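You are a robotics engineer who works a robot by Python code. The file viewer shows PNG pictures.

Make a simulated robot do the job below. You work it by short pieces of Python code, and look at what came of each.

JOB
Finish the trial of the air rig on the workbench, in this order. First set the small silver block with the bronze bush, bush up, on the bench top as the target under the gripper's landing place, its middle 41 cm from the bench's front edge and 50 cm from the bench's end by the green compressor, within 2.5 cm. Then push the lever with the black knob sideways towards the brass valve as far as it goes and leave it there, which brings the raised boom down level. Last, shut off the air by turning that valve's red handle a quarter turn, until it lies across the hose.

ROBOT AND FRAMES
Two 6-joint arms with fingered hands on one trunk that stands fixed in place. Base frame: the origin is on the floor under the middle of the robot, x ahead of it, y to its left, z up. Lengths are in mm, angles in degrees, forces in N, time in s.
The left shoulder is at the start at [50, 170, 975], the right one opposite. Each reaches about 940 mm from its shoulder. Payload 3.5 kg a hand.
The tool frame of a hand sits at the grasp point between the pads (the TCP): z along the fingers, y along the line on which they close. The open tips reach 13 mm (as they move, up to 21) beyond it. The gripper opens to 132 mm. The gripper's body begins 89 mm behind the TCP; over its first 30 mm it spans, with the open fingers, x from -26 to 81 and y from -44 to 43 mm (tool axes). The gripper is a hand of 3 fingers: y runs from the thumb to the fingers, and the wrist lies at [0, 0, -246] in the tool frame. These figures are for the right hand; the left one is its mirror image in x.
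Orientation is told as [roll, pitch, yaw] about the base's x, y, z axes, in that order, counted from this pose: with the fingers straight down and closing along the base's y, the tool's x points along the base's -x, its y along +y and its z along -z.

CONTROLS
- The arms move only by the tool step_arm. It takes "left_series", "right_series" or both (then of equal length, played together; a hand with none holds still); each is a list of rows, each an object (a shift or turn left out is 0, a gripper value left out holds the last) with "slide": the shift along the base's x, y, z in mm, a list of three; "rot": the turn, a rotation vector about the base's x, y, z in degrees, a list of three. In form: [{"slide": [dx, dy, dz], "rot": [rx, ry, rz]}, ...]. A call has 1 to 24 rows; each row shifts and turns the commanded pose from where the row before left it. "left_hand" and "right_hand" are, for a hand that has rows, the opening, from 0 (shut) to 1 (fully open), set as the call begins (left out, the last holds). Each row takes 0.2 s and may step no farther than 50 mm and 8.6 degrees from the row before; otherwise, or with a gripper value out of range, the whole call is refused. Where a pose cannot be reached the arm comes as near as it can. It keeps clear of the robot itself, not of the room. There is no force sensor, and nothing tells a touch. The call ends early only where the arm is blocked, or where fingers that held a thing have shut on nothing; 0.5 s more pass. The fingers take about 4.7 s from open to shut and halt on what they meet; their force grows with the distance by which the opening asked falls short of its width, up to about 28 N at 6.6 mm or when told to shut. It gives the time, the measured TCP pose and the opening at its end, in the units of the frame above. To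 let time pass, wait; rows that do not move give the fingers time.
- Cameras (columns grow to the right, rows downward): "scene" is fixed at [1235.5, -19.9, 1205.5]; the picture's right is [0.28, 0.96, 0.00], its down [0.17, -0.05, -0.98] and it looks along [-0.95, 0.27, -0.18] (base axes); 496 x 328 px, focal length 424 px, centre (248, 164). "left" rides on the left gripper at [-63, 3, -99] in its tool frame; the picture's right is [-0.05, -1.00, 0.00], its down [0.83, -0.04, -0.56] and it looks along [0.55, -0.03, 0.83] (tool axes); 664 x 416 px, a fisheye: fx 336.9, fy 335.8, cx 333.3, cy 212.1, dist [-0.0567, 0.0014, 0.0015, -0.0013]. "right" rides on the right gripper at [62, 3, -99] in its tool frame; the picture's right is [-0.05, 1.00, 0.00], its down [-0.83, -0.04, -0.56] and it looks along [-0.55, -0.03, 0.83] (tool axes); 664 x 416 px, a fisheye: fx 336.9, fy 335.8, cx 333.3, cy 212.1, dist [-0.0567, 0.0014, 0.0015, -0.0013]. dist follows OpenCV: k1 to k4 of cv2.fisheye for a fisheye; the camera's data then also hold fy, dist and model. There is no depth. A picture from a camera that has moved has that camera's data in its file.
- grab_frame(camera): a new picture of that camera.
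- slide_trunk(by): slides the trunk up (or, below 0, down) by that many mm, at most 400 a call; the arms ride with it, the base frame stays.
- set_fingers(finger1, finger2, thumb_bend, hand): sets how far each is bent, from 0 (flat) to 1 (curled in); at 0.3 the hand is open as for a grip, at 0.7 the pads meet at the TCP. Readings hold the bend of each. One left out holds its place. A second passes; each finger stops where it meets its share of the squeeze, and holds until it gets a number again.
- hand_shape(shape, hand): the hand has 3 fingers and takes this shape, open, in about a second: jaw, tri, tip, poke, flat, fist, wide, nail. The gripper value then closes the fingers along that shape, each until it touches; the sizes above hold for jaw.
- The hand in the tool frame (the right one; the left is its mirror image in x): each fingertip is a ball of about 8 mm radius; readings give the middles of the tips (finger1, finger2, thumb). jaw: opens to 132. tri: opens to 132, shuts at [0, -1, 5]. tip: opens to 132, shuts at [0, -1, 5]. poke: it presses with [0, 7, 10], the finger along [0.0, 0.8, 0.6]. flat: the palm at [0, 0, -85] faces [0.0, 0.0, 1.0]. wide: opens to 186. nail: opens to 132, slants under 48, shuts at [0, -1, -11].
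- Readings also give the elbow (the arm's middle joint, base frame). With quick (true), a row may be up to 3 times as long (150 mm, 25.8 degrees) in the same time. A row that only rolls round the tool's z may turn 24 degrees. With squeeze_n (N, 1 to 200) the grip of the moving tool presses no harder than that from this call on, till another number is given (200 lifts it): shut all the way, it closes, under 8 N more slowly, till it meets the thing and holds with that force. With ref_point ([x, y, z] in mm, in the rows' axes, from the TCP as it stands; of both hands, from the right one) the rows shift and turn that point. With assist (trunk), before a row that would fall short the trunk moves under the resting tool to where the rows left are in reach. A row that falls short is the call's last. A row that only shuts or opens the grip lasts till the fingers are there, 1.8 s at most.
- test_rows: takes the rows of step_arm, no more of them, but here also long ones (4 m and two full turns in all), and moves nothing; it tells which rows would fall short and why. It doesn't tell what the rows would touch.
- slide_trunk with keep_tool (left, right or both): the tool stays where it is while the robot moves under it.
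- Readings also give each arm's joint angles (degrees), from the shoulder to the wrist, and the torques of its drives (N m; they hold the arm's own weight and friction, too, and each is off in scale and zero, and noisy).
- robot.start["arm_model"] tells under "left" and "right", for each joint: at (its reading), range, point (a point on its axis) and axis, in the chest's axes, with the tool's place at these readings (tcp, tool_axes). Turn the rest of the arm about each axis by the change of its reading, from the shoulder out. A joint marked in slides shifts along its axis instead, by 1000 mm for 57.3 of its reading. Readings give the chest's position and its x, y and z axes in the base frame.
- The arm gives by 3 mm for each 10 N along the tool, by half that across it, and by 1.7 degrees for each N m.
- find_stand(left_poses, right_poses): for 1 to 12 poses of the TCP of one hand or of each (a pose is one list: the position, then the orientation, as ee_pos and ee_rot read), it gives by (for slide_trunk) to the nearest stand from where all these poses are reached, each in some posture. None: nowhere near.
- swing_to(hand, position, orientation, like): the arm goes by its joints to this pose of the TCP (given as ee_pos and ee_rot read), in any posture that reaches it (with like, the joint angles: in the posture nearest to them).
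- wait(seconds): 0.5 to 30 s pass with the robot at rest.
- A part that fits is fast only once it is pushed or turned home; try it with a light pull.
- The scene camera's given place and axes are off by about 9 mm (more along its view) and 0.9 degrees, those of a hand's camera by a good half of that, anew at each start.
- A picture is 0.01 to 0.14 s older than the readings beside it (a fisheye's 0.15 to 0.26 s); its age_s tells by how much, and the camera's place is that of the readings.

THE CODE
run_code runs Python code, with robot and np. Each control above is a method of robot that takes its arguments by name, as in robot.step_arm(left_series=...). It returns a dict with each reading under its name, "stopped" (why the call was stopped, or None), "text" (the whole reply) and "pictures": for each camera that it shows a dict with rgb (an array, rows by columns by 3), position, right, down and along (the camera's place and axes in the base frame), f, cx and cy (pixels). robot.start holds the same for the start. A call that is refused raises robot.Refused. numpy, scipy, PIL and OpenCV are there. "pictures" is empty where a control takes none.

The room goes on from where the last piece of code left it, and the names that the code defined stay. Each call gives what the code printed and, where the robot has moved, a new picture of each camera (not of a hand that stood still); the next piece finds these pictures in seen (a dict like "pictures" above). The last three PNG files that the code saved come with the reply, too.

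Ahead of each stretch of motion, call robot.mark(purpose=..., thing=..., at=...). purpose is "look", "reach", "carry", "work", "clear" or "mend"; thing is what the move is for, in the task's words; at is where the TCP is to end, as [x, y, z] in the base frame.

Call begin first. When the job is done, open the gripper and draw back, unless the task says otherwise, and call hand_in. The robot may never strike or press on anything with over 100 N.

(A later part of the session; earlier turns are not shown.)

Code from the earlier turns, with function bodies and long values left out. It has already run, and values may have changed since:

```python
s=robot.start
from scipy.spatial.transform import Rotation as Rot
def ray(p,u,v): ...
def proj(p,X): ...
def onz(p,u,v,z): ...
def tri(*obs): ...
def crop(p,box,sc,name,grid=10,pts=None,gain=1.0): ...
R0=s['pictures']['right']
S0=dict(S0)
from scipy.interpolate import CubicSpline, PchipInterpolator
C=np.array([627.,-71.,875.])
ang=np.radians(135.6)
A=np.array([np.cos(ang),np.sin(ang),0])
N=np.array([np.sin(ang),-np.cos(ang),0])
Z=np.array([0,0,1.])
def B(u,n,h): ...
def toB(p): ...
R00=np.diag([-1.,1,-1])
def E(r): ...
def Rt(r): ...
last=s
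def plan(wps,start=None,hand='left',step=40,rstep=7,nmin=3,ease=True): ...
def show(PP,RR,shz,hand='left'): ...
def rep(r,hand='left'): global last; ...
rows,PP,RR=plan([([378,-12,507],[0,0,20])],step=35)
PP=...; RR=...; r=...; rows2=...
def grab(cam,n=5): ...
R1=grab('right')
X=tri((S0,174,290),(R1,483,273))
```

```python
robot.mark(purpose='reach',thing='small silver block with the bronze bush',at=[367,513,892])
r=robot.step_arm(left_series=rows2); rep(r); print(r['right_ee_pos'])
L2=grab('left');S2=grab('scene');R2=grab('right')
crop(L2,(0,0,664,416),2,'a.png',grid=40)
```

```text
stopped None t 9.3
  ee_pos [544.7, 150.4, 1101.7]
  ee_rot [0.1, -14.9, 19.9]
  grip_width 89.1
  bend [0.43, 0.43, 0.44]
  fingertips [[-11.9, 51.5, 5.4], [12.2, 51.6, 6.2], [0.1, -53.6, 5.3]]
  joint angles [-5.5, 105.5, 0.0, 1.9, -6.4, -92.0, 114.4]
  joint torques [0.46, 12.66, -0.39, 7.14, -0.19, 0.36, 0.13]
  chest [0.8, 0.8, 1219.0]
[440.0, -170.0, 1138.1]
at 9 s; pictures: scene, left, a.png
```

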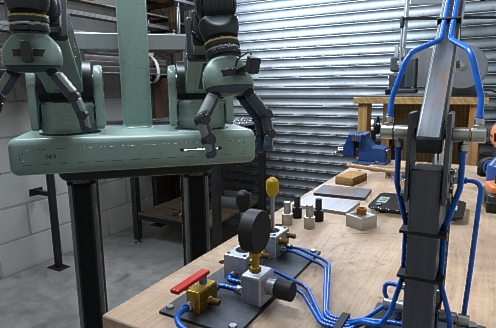

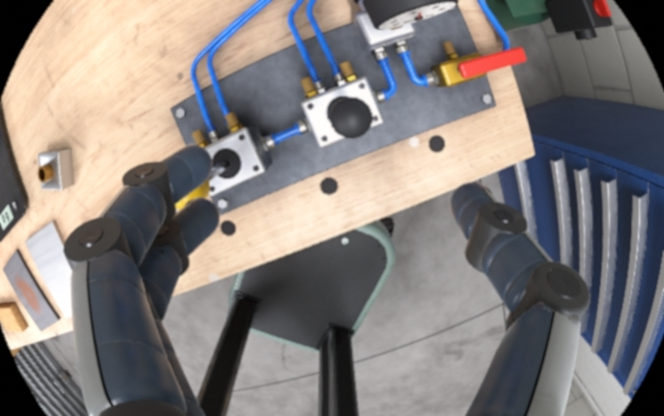

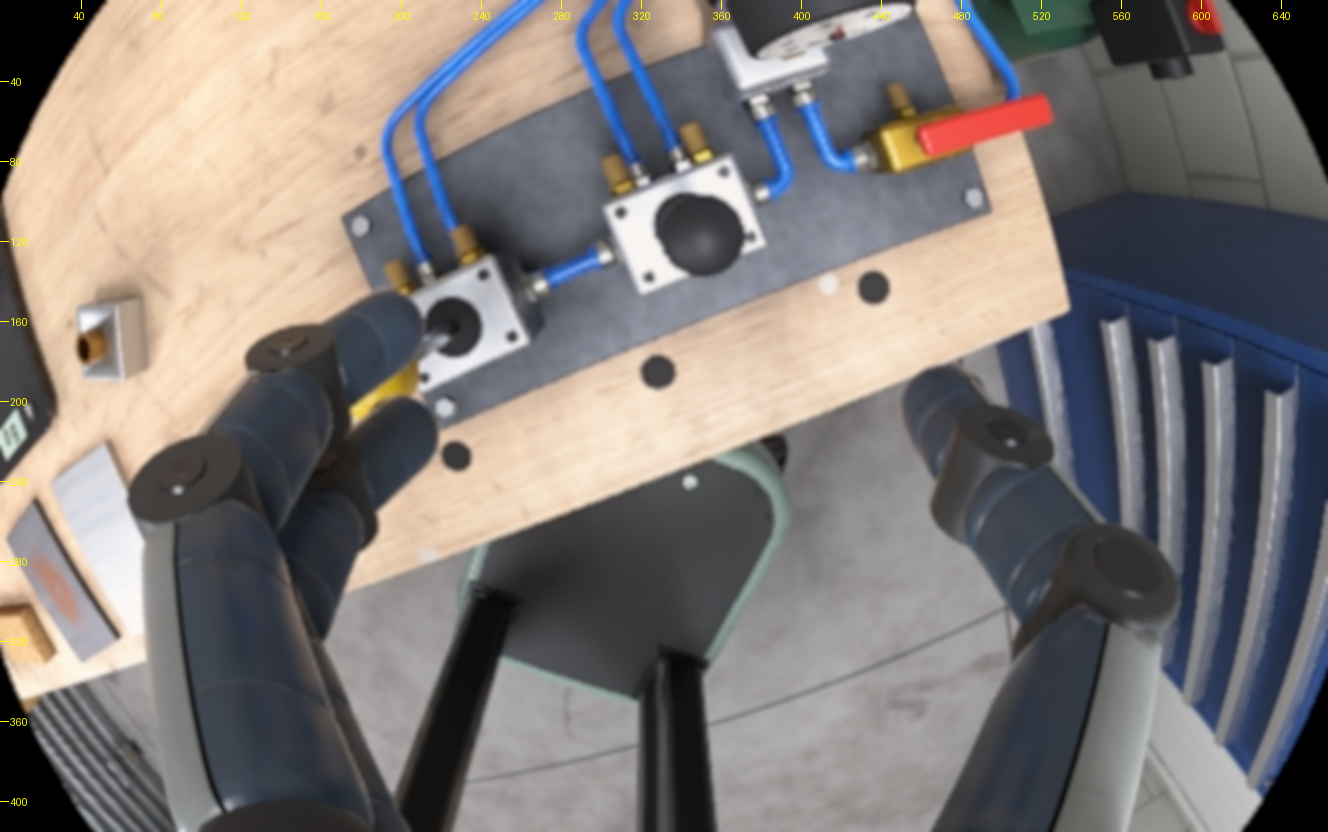

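```python
crop(L2,(290,0,550,200),5,'a.png',grid=10)
crop(L2,(10,130,110,230),10,'b.png',grid=10)
crop(L2,(150,80,350,250),6,'c.png',grid=10)
X=tri((S0,102.5,315.5),(R0,462.5,377),(R1,412.5,209.5),(L2,534.5,154.5));print('corner',X)
X=tri((S0,361.2,207.3),(L2,43,173.5));print('bush',X,toB(X[0]))
```

```text
corner (array([627.34, -71.8 , 874.38]), [4.7, 1.3, 4.4, 4.4])
bush (array([394.54, 488.68, 925.84]), [7.3, 7.3]) [557.67 237.24  50.84]
at 9 s; pictures: a.png, b.png, c.png
```

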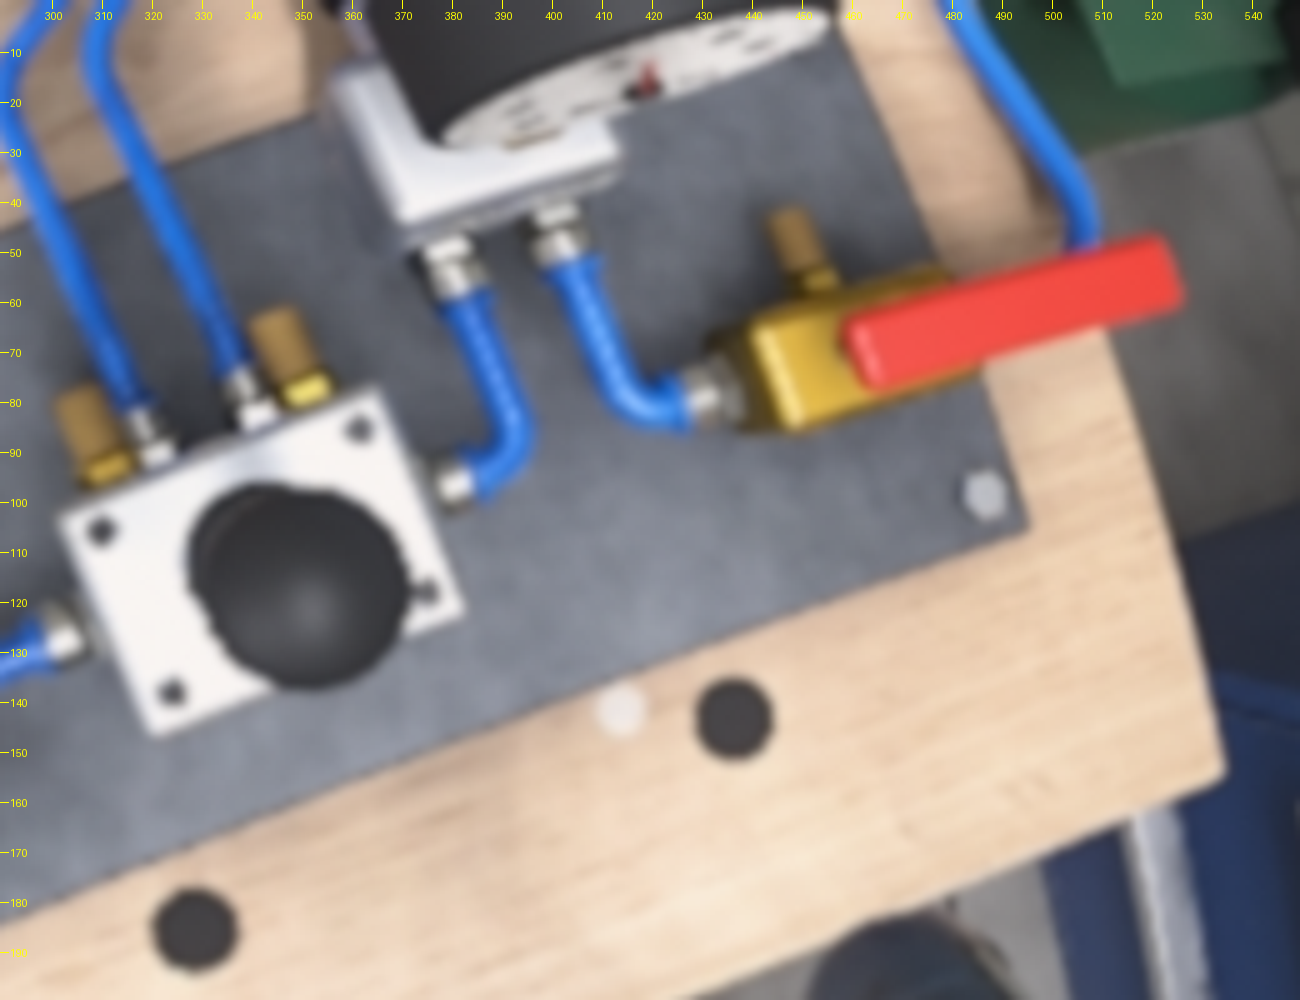

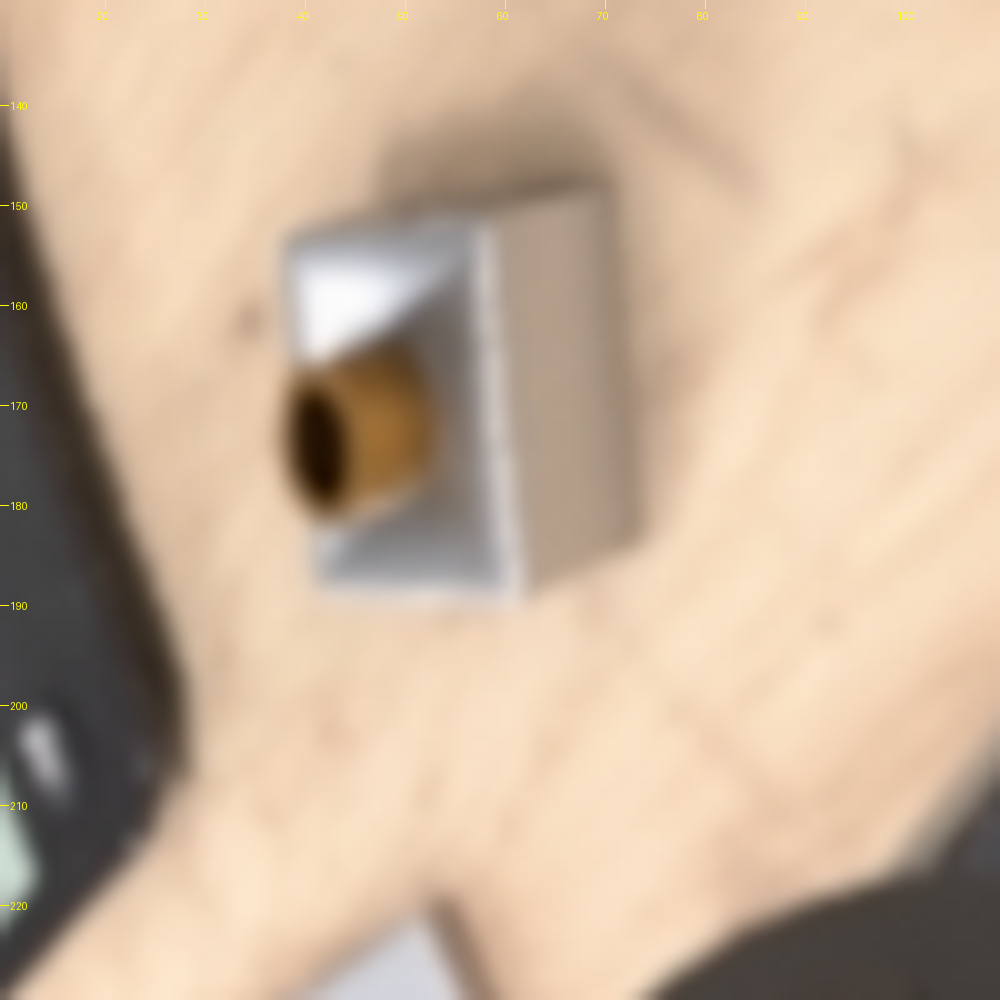

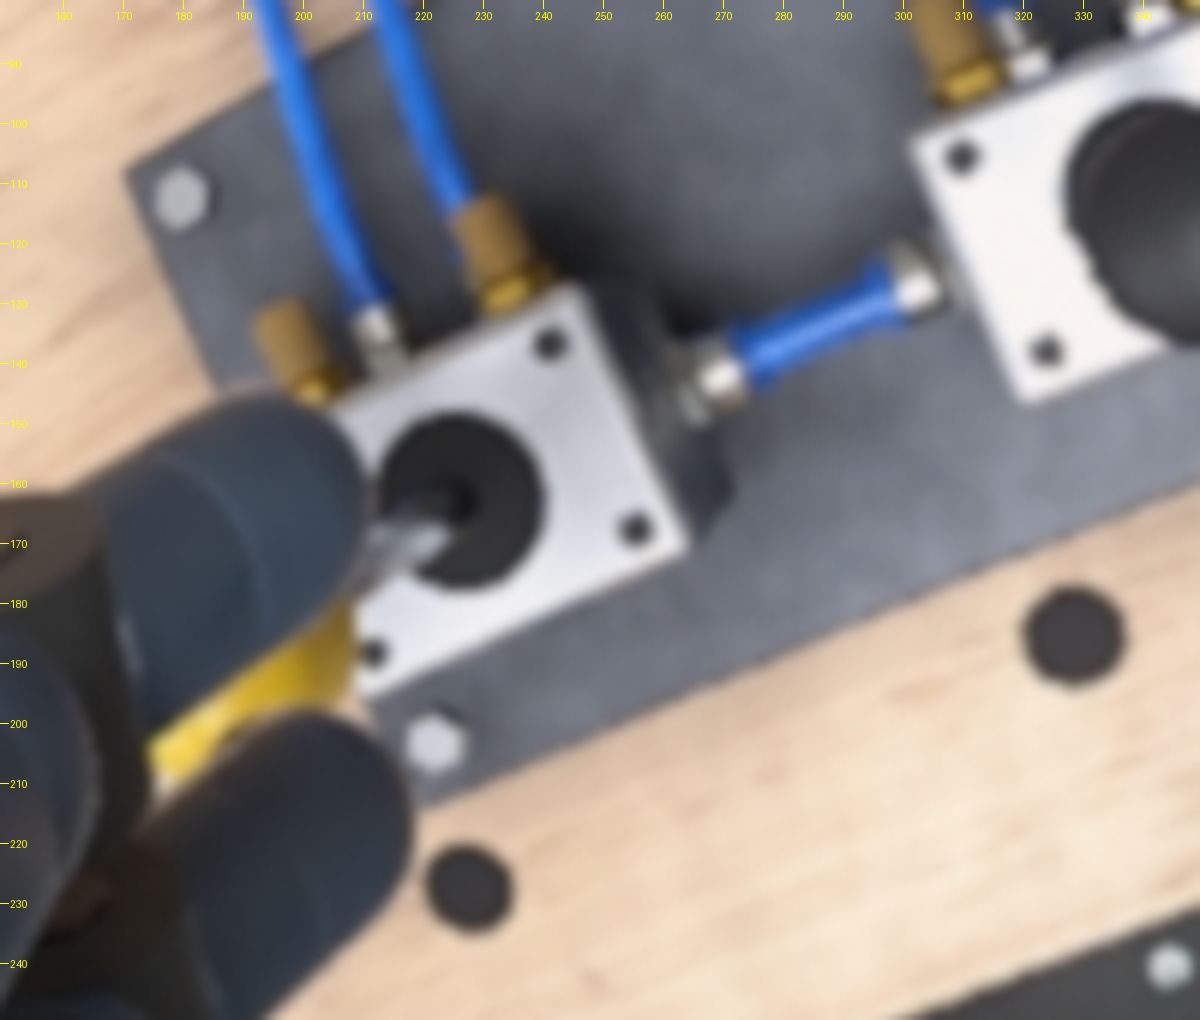

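```python
from scipy.optimize import least_squares
views={'S':(S0,'s'),'R0':(R0,'r'),'R1':(R1,'r'),'L2':(L2,'l')}
obs={
'corner':dict(S=(102.5,315.5),R0=(462.5,377),R1=(412.7,209.5),L2=(534.5,154.3)),
'h1':dict(R1=(500.7,177.3),L2=(436.3,143.2)),
'h2':dict(R1=(559.8,121.8),L2=(328.5,185.3)),
'h3':dict(R1=(606,73),L2=(227.7,227.5)),
'bFR':dict(R1=(476.8,224.3),L2=(486.5,98.5),S=(169.5,305.7)),
'bFL':dict(R1=(612.7,94.5),L2=(222,203.5)),
'bBL':dict(L2=(179.5,112.7),S=(312.5,249)),
'pFR':dict(R1=(465.7,222),L2=(495.5,105.3),S=(158.5,311)),
'pBL':dict(L2=(170,108),S=(320,251.3)),
'kFR':dict(L2=(374.5,117.7),S=(228,252)),'kBR':dict(L2=(361.3,85.3),S=(244,255.3)),
'kFL':dict(L2=(324,138),R1=(584.7,172)),'kBL':dict(L2=(309.8,105.5),R1=(590.7,185.3)),
'yFR':dict(L2=(255.3,167.5),R1=(612.2,143)),'yBR':dict(L2=(241,136.7),R1=(617.3,157.3),S=(273.7,234.4)),
'yFL':dict(L2=(211.5,188.3),R1=(629.3,123.3)),'yBL':dict(R1=(633.5,138.3),S=(284.3,227.2)),
'knob':dict(S=(242.5,197.5),R1=(612.5,228.5),L2=(351.3,117.3)),
'bush':dict(S=(361.2,207.3),L2=(41.5,174)),
'htip':dict(S=(173.8,289.3),R1=(482,273.7),L2=(523,53.5)),
'hroot':dict(S=(205.3,269.7),L2=(462,70.3)),
'b1':dict(S=(345.7,225.3),L2=(74,183.5)),'b2':dict(S=(361.5,230.3),L2=(70.5,148)),
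't1':dict(S=(345.7,212.7),L2=(61.5,189.3)),'t2':dict(S=(361,218),L2=(58,150.7)),'t3':dict(S=(376,213.5),L2=(38,153)),
}
onbench=['corner','h1','h2','h3','b1','b2']
def corr(p,c):
    M=np.c_[p['right'],p['down'],p['along']]; M2=M@Rot.from_rotvec(c[3:],degrees=True).as_matrix()
    q=dict(p); q['position']=p['position']+M@c[:3]; q['right'],q['down'],q['along']=M2.T; return q
def BA(verbose=True):
    names=list(obs)
    X0=np.array([tri(*[(views[v][0],*uv) for v,uv in obs[n].items()])[0] for n in names])
    vn=list(views)
    def un(x): return {'s':x[:6],'r':x[6:12],'l':x[12:18]},x[18],x[19:19+6*len(vn)].reshape(-1,6),x[19+6*len(vn):].reshape(-1,3)
    def f(x):
        c,zb,e,X=un(x); V={v:corr(p,c[k]+e[i]) for i,(v,(p,k)) in enumerate(views.items())}
        res=[]
        for n,P in zip(names,X):
            for v,uv in obs[n].items(): res+=list((proj(V[v],P)-uv)/0.6)
            if n in onbench: res.append((P[2]-zb)/0.5)
        res+=list(c['s']/[6,6,9,.55,.55,.55])+list(c['r']/[3,3,4,.35,.35,.35])+list(c['l']/[3,3,4,.35,.35,.35])+list((e/[.5,.5,.5,.08,.08,.08]).ravel())
        return np.array(res)
    o=least_squares(f,np.r_[np.zeros(18),875,np.zeros(6*len(vn)),X0.ravel()],loss='soft_l1',f_scale=2)
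    c,zb,e,X=un(o.x); print('cost',o.cost,'zb',zb,c)
    V={v:corr(p,c[k]+e[i]) for i,(v,(p,k)) in enumerate(views.items())}
    if verbose:
        for n,P in zip(names,X): print(n,P.round(1),toB(P).round(1),[round(float(np.linalg.norm(proj(V[v],P)-uv)),1) for v,uv in obs[n].items()])
    return c,zb,dict(zip(names,X)),V
cc,zb,PT,V=BA()
for v,ps in dict(S=[(102.5,315.5),(176,269),(236,235),(274.5,211.5),(312,188),(348,167.5)],L2=[(534.5,154.3),(430,199),(350,230),(300,249),(174,296),(72,331),(12,350)]).items():
    Q=np.array([onz(V[v],*q,zb) for q in ps]); print(v,np.array([toB(q)[:2] for q in Q]).round(1).tolist())
print('end',toB(onz(V['L2'],510.5,65,zb)),toB(onz(V['R1'],510,300,zb)),toB(onz(V['R1'],470,262,zb)))
```

```text
cost 8.741216162223596 zb 878.2828501825348 {'s': array([-2.73,  1.25,  8.97, -0.29, -0.44,  0.53]), 'r': array([ 0.32,  3.21,  1.39, -0.41,  0.  ,  0.13]), 'l': array([-0.95,  1.4 ,  1.72, -0.1 ,  0.23,  0.22])}
corner [628.6 -74.2 878.1] [-3.4 -1.2  3.1] [0.6, 0.2, 0.2, 0.3]
h1 [582.1  47.8 878.4] [115.2  53.4   3.4] [0.3, 0.2]
h2 [496.4 132.8 878.3] [235.9  54.2   3.3] [0.1, 0.1]
h3 [410.6 217.5 878.3] [356.5  54.7   3.3] [0.2, 0.1]
bFR [650.6  20.  889.2] [46.8 81.5 14.2] [0.1, 0.1, 0.0]
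bFL [439.  229.7 888.1] [344.7  83.3  13.1] [0.1, 0.0]
bBL [514.4 305.6 889.4] [343.9 190.2  14.4] [0.0, 0.1]
pFR [650.5   4.3 883.3] [35.9 70.2  8.3] [0.3, 0.2, 0.2]
pBL [514.6 321.5 882.9] [354.9 201.7   7.9] [0.1, 0.1]
kFR [577.9 125.  930.1] [172.2 105.7  55.1] [0.2, 0.4]
kBR [599.  146.2 930.2] [172.  135.6  55.2] [0.0, 0.0]
kFL [545.3 157.2 930.5] [218.1 105.9  55.5] [0.1, 0.1]
kBL [566.3 178.8 930.4] [218.1 136.   55.4] [0.1, 0.2]
yFR [499.6 202.8 930.1] [282.6 106.5  55.1] [0.1, 0.1]
yBR [520.5 224.3 930.1] [282.6 136.5  55.1] [0.0, 0.1, 0.1]
yFL [466.6 235.4 930. ] [329.  106.7  55. ] [0.0, 0.1]
yBL [488.1 257.  929.5] [328.8 137.1  54.5] [0.1, 0.1]
knob [ 571.7  150.7 1019.9] [194.6 119.8 144.9] [0.8, 0.3, 0.3]
bush [392.8 480.5 922.9] [553.2 230.2  47.9] [0.0, 0.0]
htip [700.7  23.2 938.2] [ 13.2 118.9  63.2] [0.4, 0.5, 0.4]
hroot [650.5  73.7 937.5] [ 84.5 119.8  62.5] [0.0, 0.0]
b1 [377.7 450.3 878.2] [542.9 198.    3.2] [0.3, 0.2]
b2 [422.7 466.3 878.4] [521.9 240.9   3.4] [0.4, 0.2]
t1 [378.8 448.6 908.5] [540.8 197.6  33.5] [0.3, 0.2]
t2 [426.8 461.5 910.2] [515.6 240.4  35.2] [0.4, 0.3]
t3 [410.2 508.1 910.2] [560.1 262.1  35.2] [0.3, 0.2]
S [[-4.7, 0.4], [169.2, -3.7], [369.6, 3.9], [565.9, 4.7], [847.9, 3.0], [1225.8, 12.2]]
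L2 [[-3.0, -1.3], [141.3, -1.7], [234.1, -0.3], [292.8, 0.4], [477.4, 0.5], [764.1, 1.6], [1198.3, 3.3]]
end [ -4.57 107.28   3.28] [ -6.05 309.2    3.28] [ -5.01 147.12   3.28]
at 9 s; pictures: none, as the robot has not moved
```

```python
C=np.array([628.6,-74.2,878.3]); ang=np.radians(135.33)
A=np.array([np.cos(ang),np.sin(ang),0]); N=np.array([np.sin(ang),-np.cos(ang),0])
print('target',B(500,410,0),'pins',[onz(V['S'],*q,zb).round() for q in [(286.5,224),(296.5,217),(309,228),(318.5,220)]])
rows,PP,RR=plan([([492,305,1088],[0,-11,19]),([420,445,1020],[0,-7,18]),([394,479,965],[0,-7,18])],step=45)
show(PP,RR,1219)
t=robot.test_rows(left_series=rows)['text'];print(t)
if t.startswith('every'):
    robot.mark(purpose='reach',thing='small silver block with the bronze bush',at=[394,479,897])
    r=robot.step_arm(left_series=rows); rep(r)
    L3=grab('left');S3=grab('scene')
    crop(corr(L3,cc['l']),(230,20,440,190),5,'a.png',pts=[PT[k] for k in ('t1','t2','t3','bush','b1','b2')])
```

```text
target [561.26 568.89 878.3 ] pins [array([329., 322., 878.]), array([286., 365., 878.]), array([371., 361., 878.]), array([324., 407., 878.])]
[ 545.  150. 1102.] [  0. -15.  20.] bench [218. 101. 223.] wrist [ 485.  128. 1339.] r 454
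[ 539.  171. 1101.] [  0. -14.  20.] bench [236. 111. 223.] wrist [ 482.  150. 1340.] r 449
[ 527.  210. 1099.] [  0. -13.  20.] bench [272. 131. 221.] wrist [ 473.  191. 1339.] r 440
[ 514.  248. 1096.] [  0. -12.  19.] bench [308. 149. 217.] wrist [ 464.  231. 1336.] r 434
[ 500.  285. 1091.] [  0. -12.  19.] bench [344. 165. 213.] wrist [ 454.  269. 1332.] r 431
[ 485.  321. 1085.] [  0. -11.  19.] bench [380. 180. 206.] wrist [ 443.  307. 1327.] r 429
[ 468.  358. 1073.] [ 0. -9. 19.] bench [418. 194. 195.] wrist [ 431.  345. 1316.] r 430
[ 451.  393. 1057.] [ 0. -8. 18.] bench [455. 207. 179.] wrist [ 418.  382. 1300.] r 432
[ 433.  424. 1037.] [ 0. -7. 18.] bench [490. 217. 159.] wrist [ 403.  415. 1281.] r 434
[ 417.  450. 1015.] [ 0. -7. 18.] bench [519. 224. 136.] wrist [ 388.  441. 1259.] r 435
[401. 471. 983.] [ 0. -7. 18.] bench [545. 228. 105.] wrist [ 373.  461. 1227.] r 435
[394. 479. 965.] [ 0. -7. 18.] bench [556. 228.  87.] wrist [ 365.  470. 1209.] r 435
every row is in reach
left fingertips at the last pose, as now bent (base frame): [[390.0, 532.0, 960.0], [368.0, 524.0, 957.0], [411.0, 428.0, 959.0]]
stopped None t 12.1
  ee_pos [395.3, 478.4, 964.0]
  ee_rot [0.1, -7.3, 18.1]
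  grip_width 89.1
  bend [0.43, 0.43, 0.44]
  fingertips [[-11.9, 51.5, 5.4], [12.2, 51.6, 6.2], [0.1, -53.6, 5.3]]
  joint angles [43.4, 88.8, 0.0, 0.8, 3.1, -82.2, 64.5]
  joint torques [0.53, 11.39, -0.36, 0.18, 0.02, 0.28, 0.17]
  chest [-0.4, 0.1, 1218.9]
at 12 s; pictures: scene, left, a.png
```

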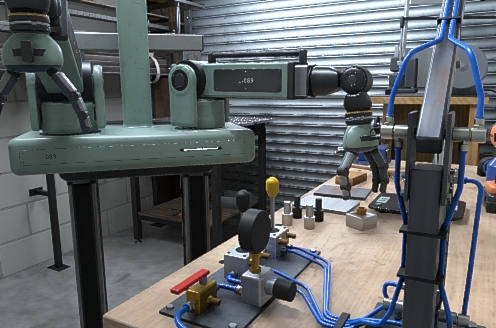

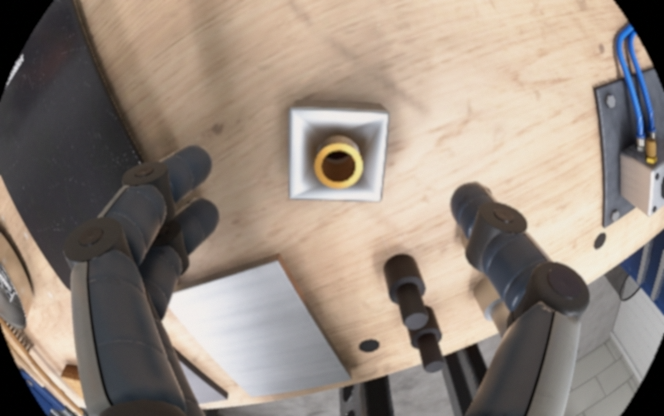

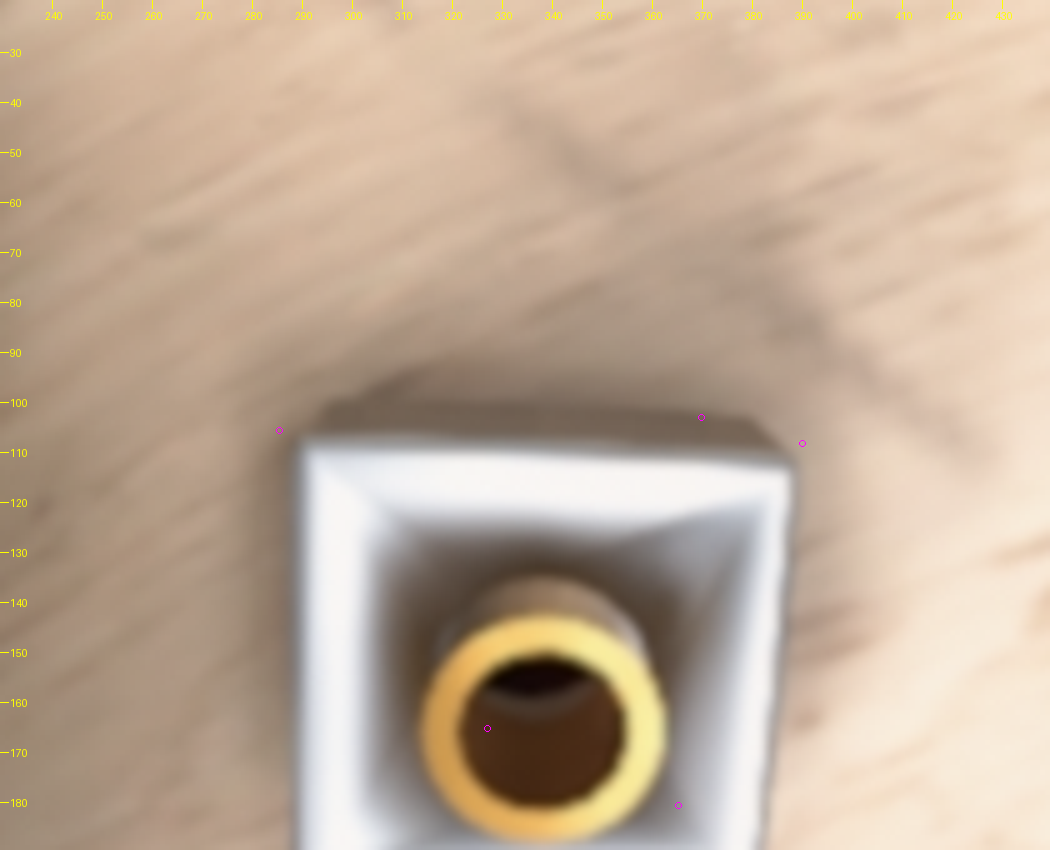

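```python
views['L3']=(L3,'l')
obs['bush']['L3']=(338.3,165.5); obs['t2']['L3']=(388.5,112); obs['t3']['L3']=(289.3,107); obs['b2']['L3']=(380,103.5); obs['t1']['L3']=(381.5,201.5)
obs['bBL']['L3']=(611.5,101.5); obs['bFL']['L3']=(617,215); obs['h3']['L3']=(600,241)
cc,zb,PT,V=BA()
Q=np.array([onz(V['L3'],*q,zb+31) for q in [(388.5,112),(289.3,107),(289.7,199),(381.5,201.5)]]);print(Q,Q.mean(0))
for i in range(4):
    d=Q[(i+1)%4]-Q[i];print(np.linalg.norm(d),np.degrees(np.arctan2(d[1],d[0])))
print('hole5',toB(onz(V['L3'],369,345.5,zb)),'edge',toB(onz(V['L3'],400,372,zb)),toB(onz(V['L3'],280,398,zb)),toB(onz(V['L3'],640,239,zb)))
crop(V['L3'],(270,90,410,220),7,'a.png',pts=[PT[k] for k in ('t1','t2','t3','bush','b2')])
crop(V['L3'],(560,70,664,290),5,'b.png',pts=[PT[k] for k in ('bBL','bFL','h3','pBL')])
```

```text
cost 16.73574774242005 zb 879.6314825797062 {'s': array([-1.27,  1.8 , 10.73, -0.22, -0.67,  0.79]), 'r': array([-0.24,  3.37,  0.66, -0.45, -0.08,  0.11]), 'l': array([-1.13,  1.79,  2.07, -0.27,  0.51,  0.24])}
corner [627.8 -75.6 879.5] [-0.4 -1.6  1.2] [0.5, 0.1, 0.2, 0.2]
h1 [581.4  46.1 879.8] [118.2  52.4   1.5] [0.3, 0.2]
h2 [495.9 130.8 879.7] [238.5  52.5   1.4] [0.1, 0.1]
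h3 [410.1 215.2 879.5] [358.8  52.2   1.2] [0.3, 0.3, 0.4]
bFR [649.8  18.5 890.4] [50.1 80.8 12.1] [0.1, 0.1, 0.0]
bFL [439.6 227.2 889.7] [346.3  81.4  11.4] [0.5, 0.6, 0.8]
bBL [513.  302.9 889.4] [347.3 186.9  11.1] [0.6, 0.1, 0.4]
pFR [649.7   2.8 884.6] [39.1 69.6  6.3] [0.3, 0.2, 0.1]
pBL [513.8 318.6 883.4] [357.8 198.7   5.1] [0.1, 0.1]
kFR [577.1 123.4 930.9] [175.5 104.3  52.6] [0.2, 0.4]
kBR [598.1 144.6 930.8] [175.5 134.2  52.5] [0.1, 0.1]
kFL [544.7 155.5 931.5] [221.2 104.4  53.2] [0.1, 0.2]
kBL [565.6 177.  931.4] [221.4 134.4  53.1] [0.1, 0.1]
yFR [499.1 200.8 931.1] [285.4 104.6  52.8] [0.1, 0.1]
yBR [520.  222.1 930.9] [285.6 134.4  52.6] [0.0, 0.2, 0.2]
yFL [466.3 233.2 931. ] [331.5 104.5  52.7] [0.0, 0.0]
yBL [487.7 254.6 930.4] [331.4 134.8  52.1] [0.0, 0.0]
knob [ 571.1  149.5 1020.5] [198.2 118.7 142.2] [0.7, 0.1, 0.2]
bush [394.  475.1 923.9] [553.  225.7  45.6] [0.3, 0.4, 0.1]
htip [699.9  22.  939.2] [ 16.9 118.6  60.9] [0.4, 0.5, 0.3]
hroot [649.6  72.4 938.4] [ 88.1 119.   60.1] [0.0, 0.0]
b1 [378.3 445.5 879.5] [543.4 193.6   1.2] [0.5, 0.2]
b2 [424.  460.1 879.9] [521.1 236.2   1.6] [0.2, 0.7, 0.2]
t1 [379.1 444.2 909.1] [541.9 193.3  30.8] [0.3, 0.2, 0.1]
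t2 [424.1 460.1 908.1] [521.1 236.2  29.8] [0.8, 1.1, 0.2]
t3 [409.2 505.4 909.1] [563.5 258.   30.8] [0.5, 0.4, 0.1]
[[424.18 460.7  910.63]
 [409.52 505.35 910.63]
 [364.2  489.81 910.63]
 [379.66 444.71 910.63]] [394.39 475.14 910.63]
46.991247950704526 108.1713671864726
47.916339014585816 -161.08325655202083
47.67836045948342 -71.08095035238101
47.30816340187258 19.75376351752897
hole5 [598.14  54.01   1.33] edge [585.87  -1.23   1.33] [716.01   5.16   1.33] [283.64  14.71   1.33]
at 12 s; pictures: a.png, b.png
```

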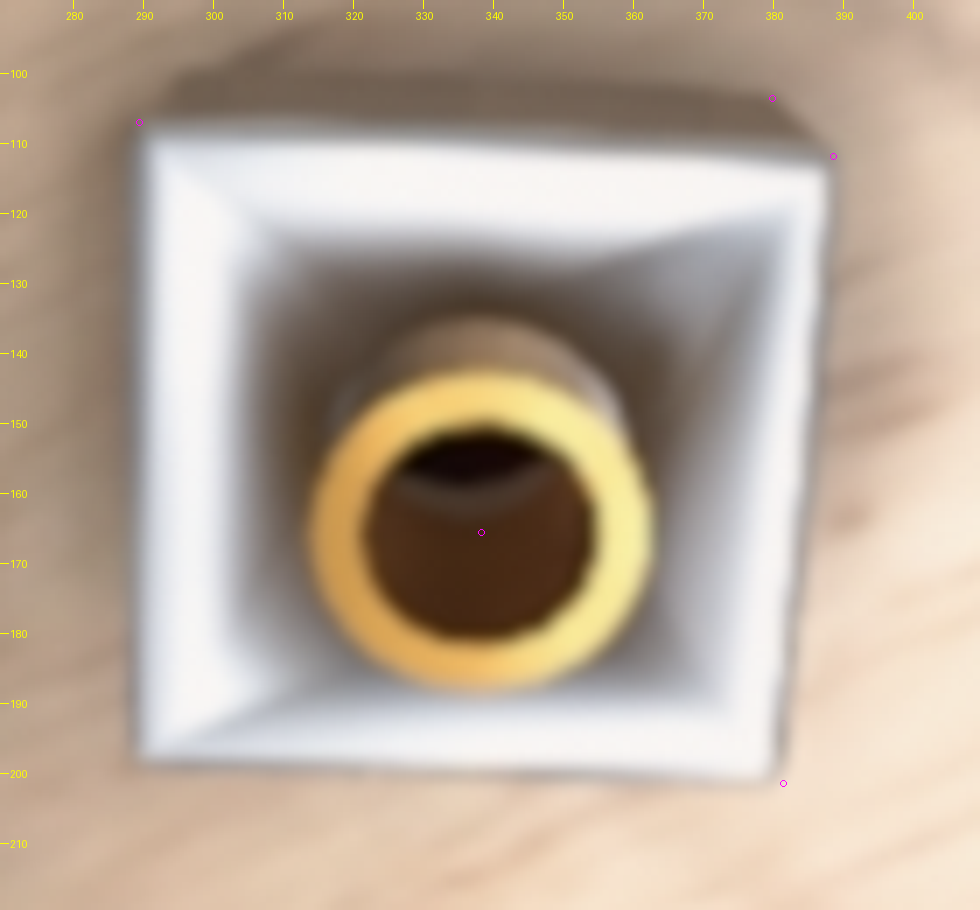

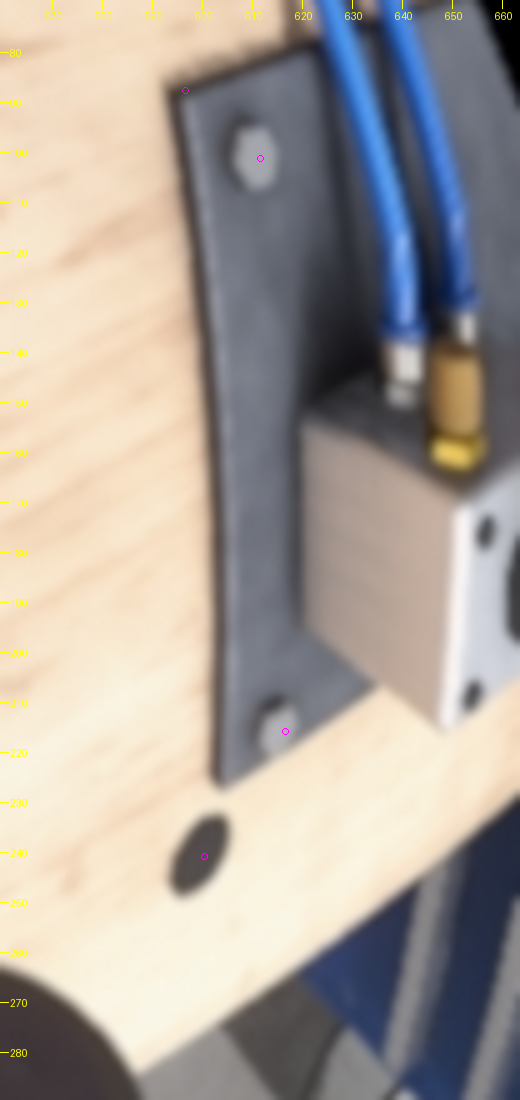

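```python
C=np.array([627.8,-75.6,879.6])
rows,PP,RR=plan([([393.8,475.6,900],[0,-7,19])],step=25)
robot.mark(purpose='reach',thing='small silver block with the bronze bush',at=[394,476,900])
r=robot.step_arm(left_series=rows); rep(r)
if r['stopped'] is None:
    r=robot.step_arm(left_series=[{'slide':[0,0,0]}],left_hand=0.0); rep(r)
```

```text
stopped None t 13.3
  ee_pos [393.6, 474.2, 901.2]
  ee_rot [-0.1, -7.1, 19.1]
  grip_width 89.1
  bend [0.43, 0.43, 0.44]
  fingertips [[-11.9, 51.5, 5.4], [12.2, 51.6, 6.2], [0.1, -53.6, 5.3]]
  joint angles [43.2, 80.5, 0.0, 1.0, 3.1, -74.0, 65.3]
  joint torques [-0.11, 11.43, -0.48, -3.59, 0.08, 0.26, 0.14]
  chest [-0.4, 0.1, 1218.9]
stopped None t 15.8
  ee_pos [393.8, 474.1, 900.8]
  ee_rot [0.0, -7.1, 19.0]
  grip_width 45.2
  bend [0.58, 0.58, 0.55]
  fingertips [[-11.8, 27.8, 5.0], [12.1, 28.8, 4.9], [0.2, -31.8, 2.8]]
  joint angles [43.2, 80.4, 0.0, 1.0, 3.0, -74.0, 65.3]
  joint torques [0.4, 12.35, -0.34, -3.39, 0.07, 0.24, 0.15]
  chest [-0.4, 0.1, 1218.9]
at 16 s; pictures: scene, left
```

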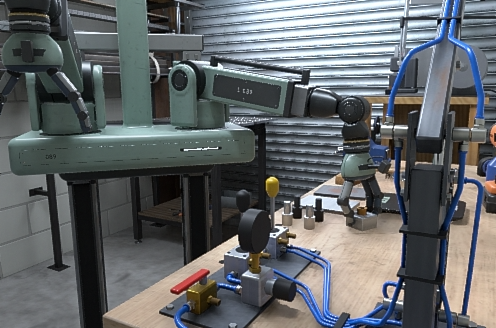

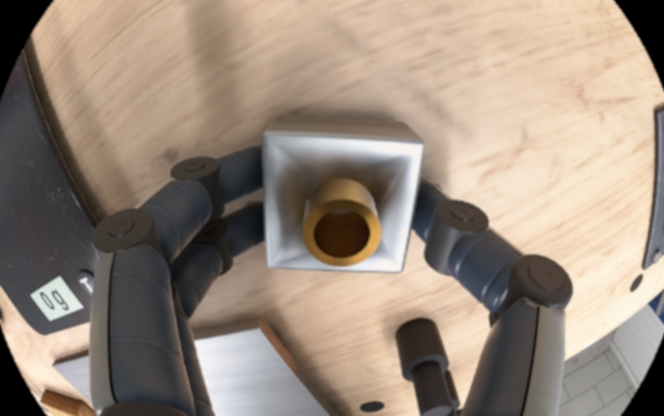

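```python
L4=grab('left'); L4c=corr(L4,cc['l'])
Q=np.array([onz(L4c,*q,zb+30) for q in [(424,143),(263,131),(267,267),(403,272)]]);print(Q,Q.mean(0),[np.linalg.norm(Q[i]-Q[i-1]) for i in range(4)])
p0=np.array(last['left_ee_pos']);r0=last['left_ee_rot']
off=Q.mean(0)-p0;off[2]=0
tg=B(500,410,0)-Rot.from_euler('z',26,degrees=True).apply(off); tg[2]=p0[2]-0.3
print(off,tg)
d=tg-p0
rows,PP,RR=plan([(p0+0.03*d+[0,0,16],[0,-7.1,19.5]),(p0+.5*d+[0,0,26],[0,-7.1,32]),(p0+.98*d+[0,0,15],[0,-7.1,45]),(tg,[0,-7.1,45])],step=24)
show(PP,RR,1219)
t=robot.test_rows(left_series=rows)['text'];print(t)
if t.startswith('every'):
    robot.mark(purpose='carry',thing='small silver block with the bronze bush',at=tg.round().tolist())
    r=robot.step_arm(left_series=rows); rep(r)
    L5=grab('left');S5=grab('scene')
    crop(S5,(330,20,496,300),4,'a.png',grid=20)
```

```text
[[423.67 461.33 909.63]
 [408.96 507.45 909.63]
 [362.45 491.82 909.63]
 [378.19 445.12 909.63]] [393.32 476.43 909.63] [np.float64(48.289254584234605), np.float64(48.40194914354471), np.float64(49.06257946310906), np.float64(49.28251456194958)]
[-0.48  2.33  0.  ] [561.91 565.61 900.5 ]
[394. 474. 901.] [ 0. -7. 19.] bench [553. 226.  21.] wrist [ 365.  464. 1145.] r 437
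[397. 476. 914.] [ 0. -7. 19.] bench [552. 230.  34.] wrist [ 368.  466. 1158.] r 439
[410. 483. 921.] [ 0. -7. 21.] bench [548. 244.  41.] wrist [ 381.  472. 1165.] r 452
[431. 494. 924.] [ 0. -7. 24.] bench [541. 267.  45.] wrist [ 403.  482. 1168.] r 474
[455. 507. 926.] [ 0. -7. 28.] bench [533. 293.  46.] wrist [ 428.  493. 1170.] r 500
[478. 520. 927.] [ 0. -7. 32.] bench [525. 318.  47.] wrist [ 452.  504. 1171.] r 525
[502. 533. 926.] [ 0. -7. 36.] bench [517. 344.  46.] wrist [ 477.  515. 1170.] r 551
[527. 546. 924.] [ 0. -7. 40.] bench [509. 371.  44.] wrist [ 504.  527. 1168.] r 579
[548. 558. 920.] [ 0. -7. 44.] bench [502. 394.  41.] wrist [ 526.  537. 1164.] r 603
[560. 564. 914.] [ 0. -7. 45.] bench [498. 407.  34.] wrist [ 538.  543. 1158.] r 617
[562. 566. 900.] [ 0. -7. 45.] bench [498. 410.  21.] wrist [ 540.  544. 1145.] r 621
every row is in reach
left fingertips at the last pose, as now bent (base frame): [[550.0, 596.0, 896.0], [532.0, 579.0, 893.0], [584.0, 545.0, 897.0]]
stopped None t 18.4
  ee_pos [561.9, 567.2, 901.1]
  ee_rot [-0.3, -7.0, 45.2]
  grip_width 44.9
  bend [0.58, 0.58, 0.55]
  fingertips [[-11.8, 27.8, 5.0], [12.1, 28.8, 4.9], [0.2, -31.8, 2.8]]
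  joint angles [37.6, 83.3, 0.0, 11.6, -0.6, -76.4, 97.7]
  joint torques [0.37, 16.57, -0.42, -1.77, -0.11, 0.33, 0.12]
  chest [-0.3, 0.1, 1219.0]
at 18 s; pictures: scene, left, a.png
```

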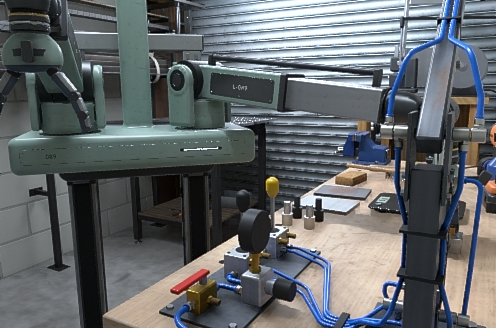

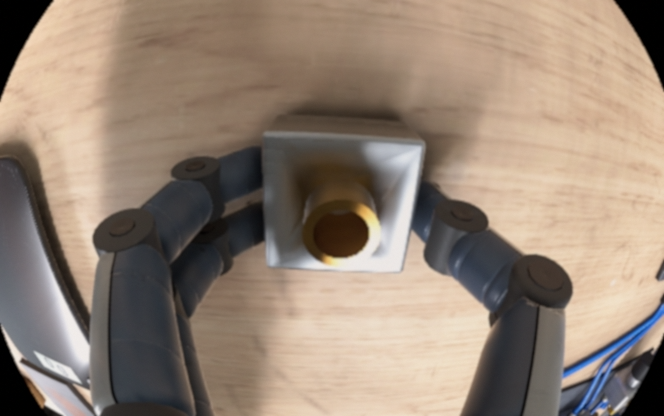

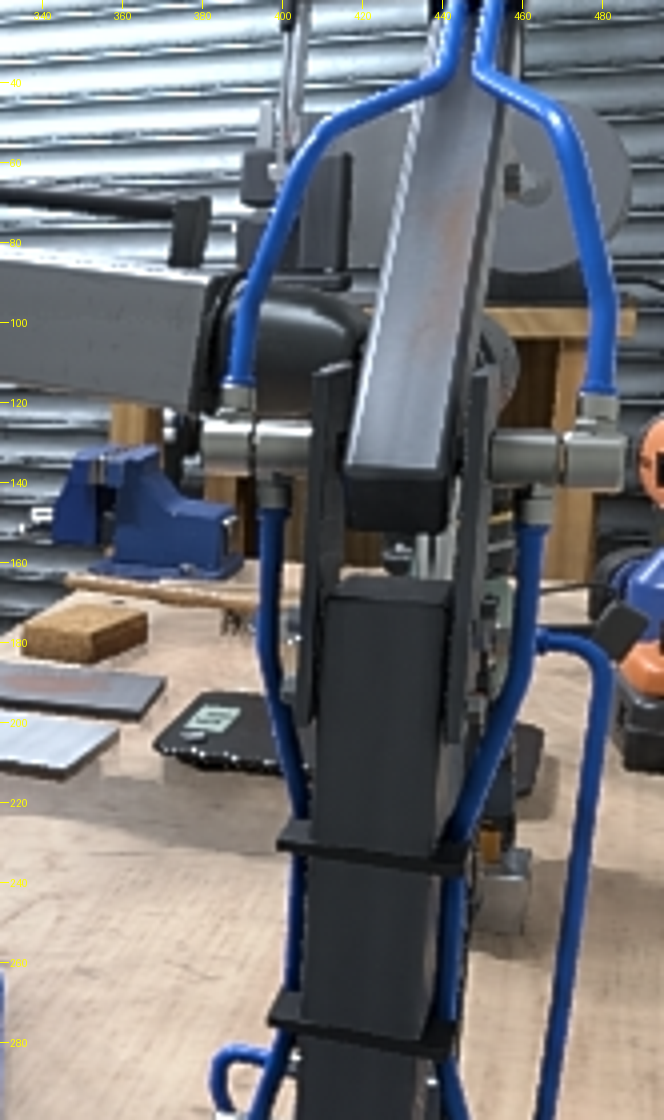

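```python
L5c=corr(L5,cc['l'])
Q=np.array([onz(L5c,*q,zb+30) for q in [(425,142),(263,131),(267,267),(403,272)]]);bp=toB(Q.mean(0));print('block',bp,'scene proj of bush',proj(V['S'],Q.mean(0)+[0,0,14]))
assert abs(bp[0]-500)<6 and abs(bp[1]-410)<6
robot.mark(purpose='clear',thing='small silver block with the bronze bush',at=B(485,320,55).round().tolist())
r=robot.step_arm(left_series=[{'slide':[0,0,0]}],left_hand=0.64); rep(r)
rows,PP,RR=plan([(B(497,355,42),[0,-7,45.3]),(B(450,275,110),[0,-7,45.3]),(B(345,185,198),[0,-7,45.3]),(B(240,132,208),[0,-7,45.3]),(B(188,120,188),[0,-7,45.3])],step=44)
show(PP,RR,1219)
t=robot.test_rows(left_series=rows)['text'];print(t)
if t.startswith('every'):
    robot.mark(purpose='reach',thing='lever with the black knob',at=B(185,120,138).round().tolist())
    r=robot.step_arm(left_series=rows); rep(r)
    L6=grab('left');S6=grab('scene')
    crop(S6,(160,110,340,328),5,'a.png',grid=10)
```

```text
block [497.83 410.3   30.03] scene proj of bush [447.04 226.09]
stopped None t 19.7
  ee_pos [561.7, 567.1, 899.3]
  ee_rot [-0.5, -6.9, 45.2]
  grip_width 83.6
  bend [0.44, 0.44, 0.45]
  fingertips [[-12.0, 49.7, 5.0], [11.9, 50.0, 4.6], [-0.9, -51.9, 3.9]]
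  joint angles [37.6, 83.2, 0.0, 11.6, -0.6, -76.4, 97.6]
  joint torques [0.35, 17.55, -0.45, -1.9, 0.05, 0.19, 0.12]
  chest [-0.2, 0.2, 1218.9]
[562. 567. 899.] [-0. -7. 45.] bench [499. 411.  20.] wrist [ 539.  548. 1144.] r 623
[545. 553. 906.] [-0. -7. 45.] bench [501. 389.  27.] wrist [ 524.  533. 1150.] r 600
[523. 523. 924.] [ 0. -7. 45.] bench [496. 352.  44.] wrist [ 501.  502. 1168.] r 563
[510. 491. 947.] [ 0. -7. 45.] bench [482. 320.  68.] wrist [ 489.  469. 1192.] r 532
[503. 457. 975.] [ 0. -7. 45.] bench [463. 290.  95.] wrist [ 481.  435. 1219.] r 506
[ 501.  422. 1000.] [ 0. -7. 45.] bench [440. 265. 121.] wrist [ 480.  401. 1244.] r 489
[ 503.  387. 1028.] [ 0. -7. 45.] bench [414. 241. 149.] wrist [ 482.  366. 1273.] r 477
[ 506.  351. 1055.] [ 0. -7. 45.] bench [386. 218. 175.] wrist [ 485.  330. 1299.] r 470
[ 510.  314. 1074.] [ 0. -7. 45.] bench [357. 195. 194.] wrist [ 489.  293. 1318.] r 467
[ 517.  275. 1081.] [ 0. -7. 45.] bench [325. 172. 201.] wrist [ 496.  254. 1325.] r 466
[ 530.  233. 1085.] [ 0. -7. 45.] bench [287. 151. 206.] wrist [ 509.  212. 1330.] r 474
[ 547.  193. 1088.] [ 0. -7. 45.] bench [246. 134. 208.] wrist [ 526.  172. 1332.] r 489
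[ 567.  158. 1078.] [ 0. -7. 45.] bench [208. 123. 198.] wrist [ 546.  137. 1322.] r 507
[ 578.  142. 1068.] [ 0. -7. 45.] bench [188. 120. 188.] wrist [ 557.  121. 1312.] r 518
every row is in reach
left fingertips at the last pose, as now bent (base frame): [[551.0, 186.0, 1065.0], [534.0, 169.0, 1062.0], [615.0, 106.0, 1064.0]]
stopped None t 22.8
  ee_pos [579.5, 141.2, 1068.3]
  ee_rot [0.4, -7.0, 45.1]
  grip_width 84.3
  bend [0.44, 0.44, 0.45]
  fingertips [[-12.0, 49.7, 5.0], [11.9, 50.0, 4.6], [-0.9, -51.9, 3.9]]
  joint angles [-5.7, 100.4, 0.0, 5.8, -5.8, -96.3, 140.0]
  joint torques [0.17, 13.72, -0.5, 5.27, 0.01, 0.21, 0.16]
  chest [-0.2, -0.4, 1218.9]
at 23 s; pictures: scene, left, a.png
```

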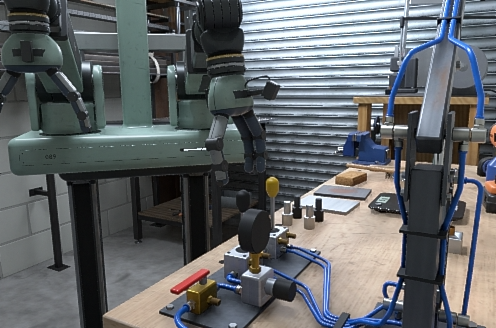

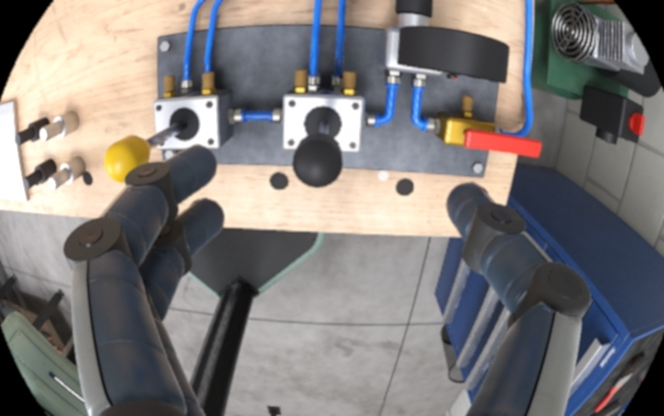

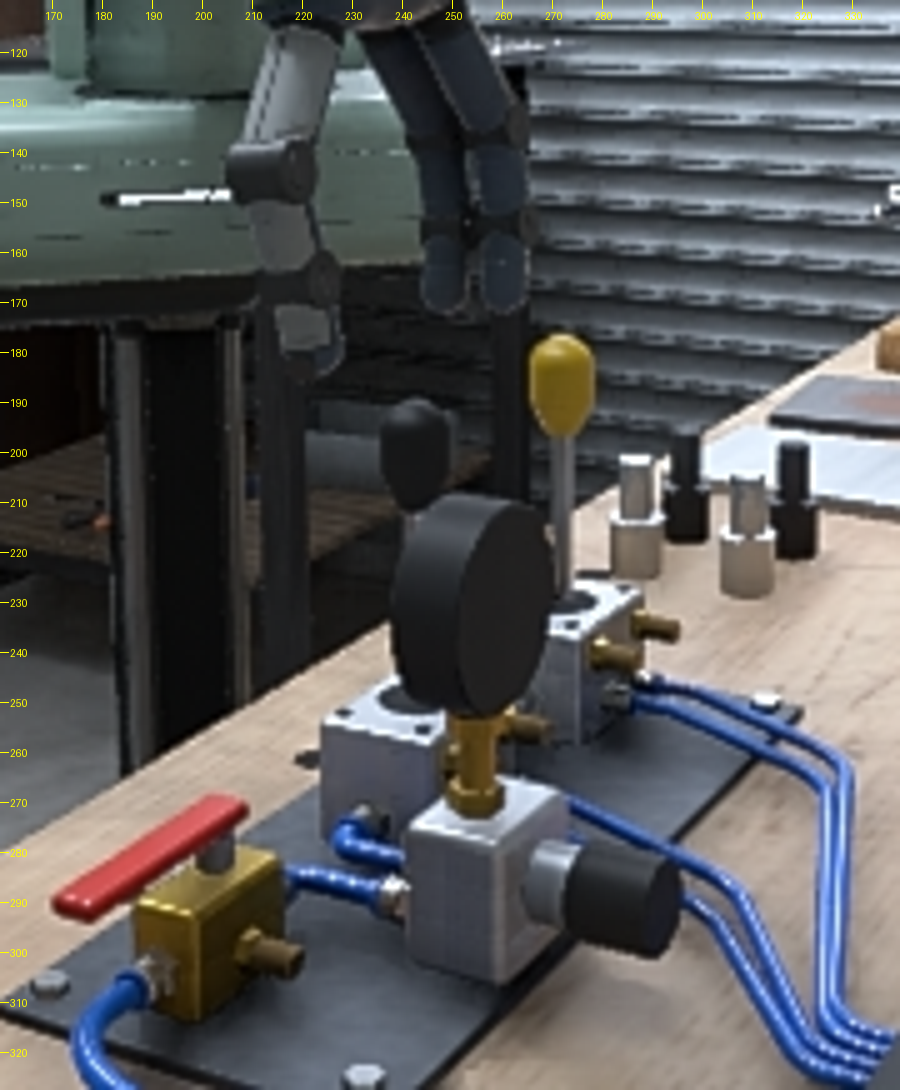

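```python
views['L6']=(L6,'l')
L6c=corr(L6,cc['l'])
crop(L6c,(270,10,560,250),5,'a.png',pts=list(PT.values()))
sq=[B(500+a,410+b,h) for a in(-24,24) for b in(-24,24) for h in(0,30)]+[B(500,410,44)]
S6c=corr(S6,cc['s'])
crop(S6c,(420,205,490,270),12,'b.png',pts=sq)
print('knob',toB(tri((L6c,317.5,162),(V['S'],242.5,197.5),(V['L2'],351.3,117.3),(V['R1'],612.5,228.5))[0]))
print('gauge',toB(tri((L6c,450,50),(V['S'],254,230.5))[0]))
```

```text
knob [197.42 119.78 141.4 ]
gauge [127.55 179.59 115.71]
at 23 s; pictures: a.png, b.png
```

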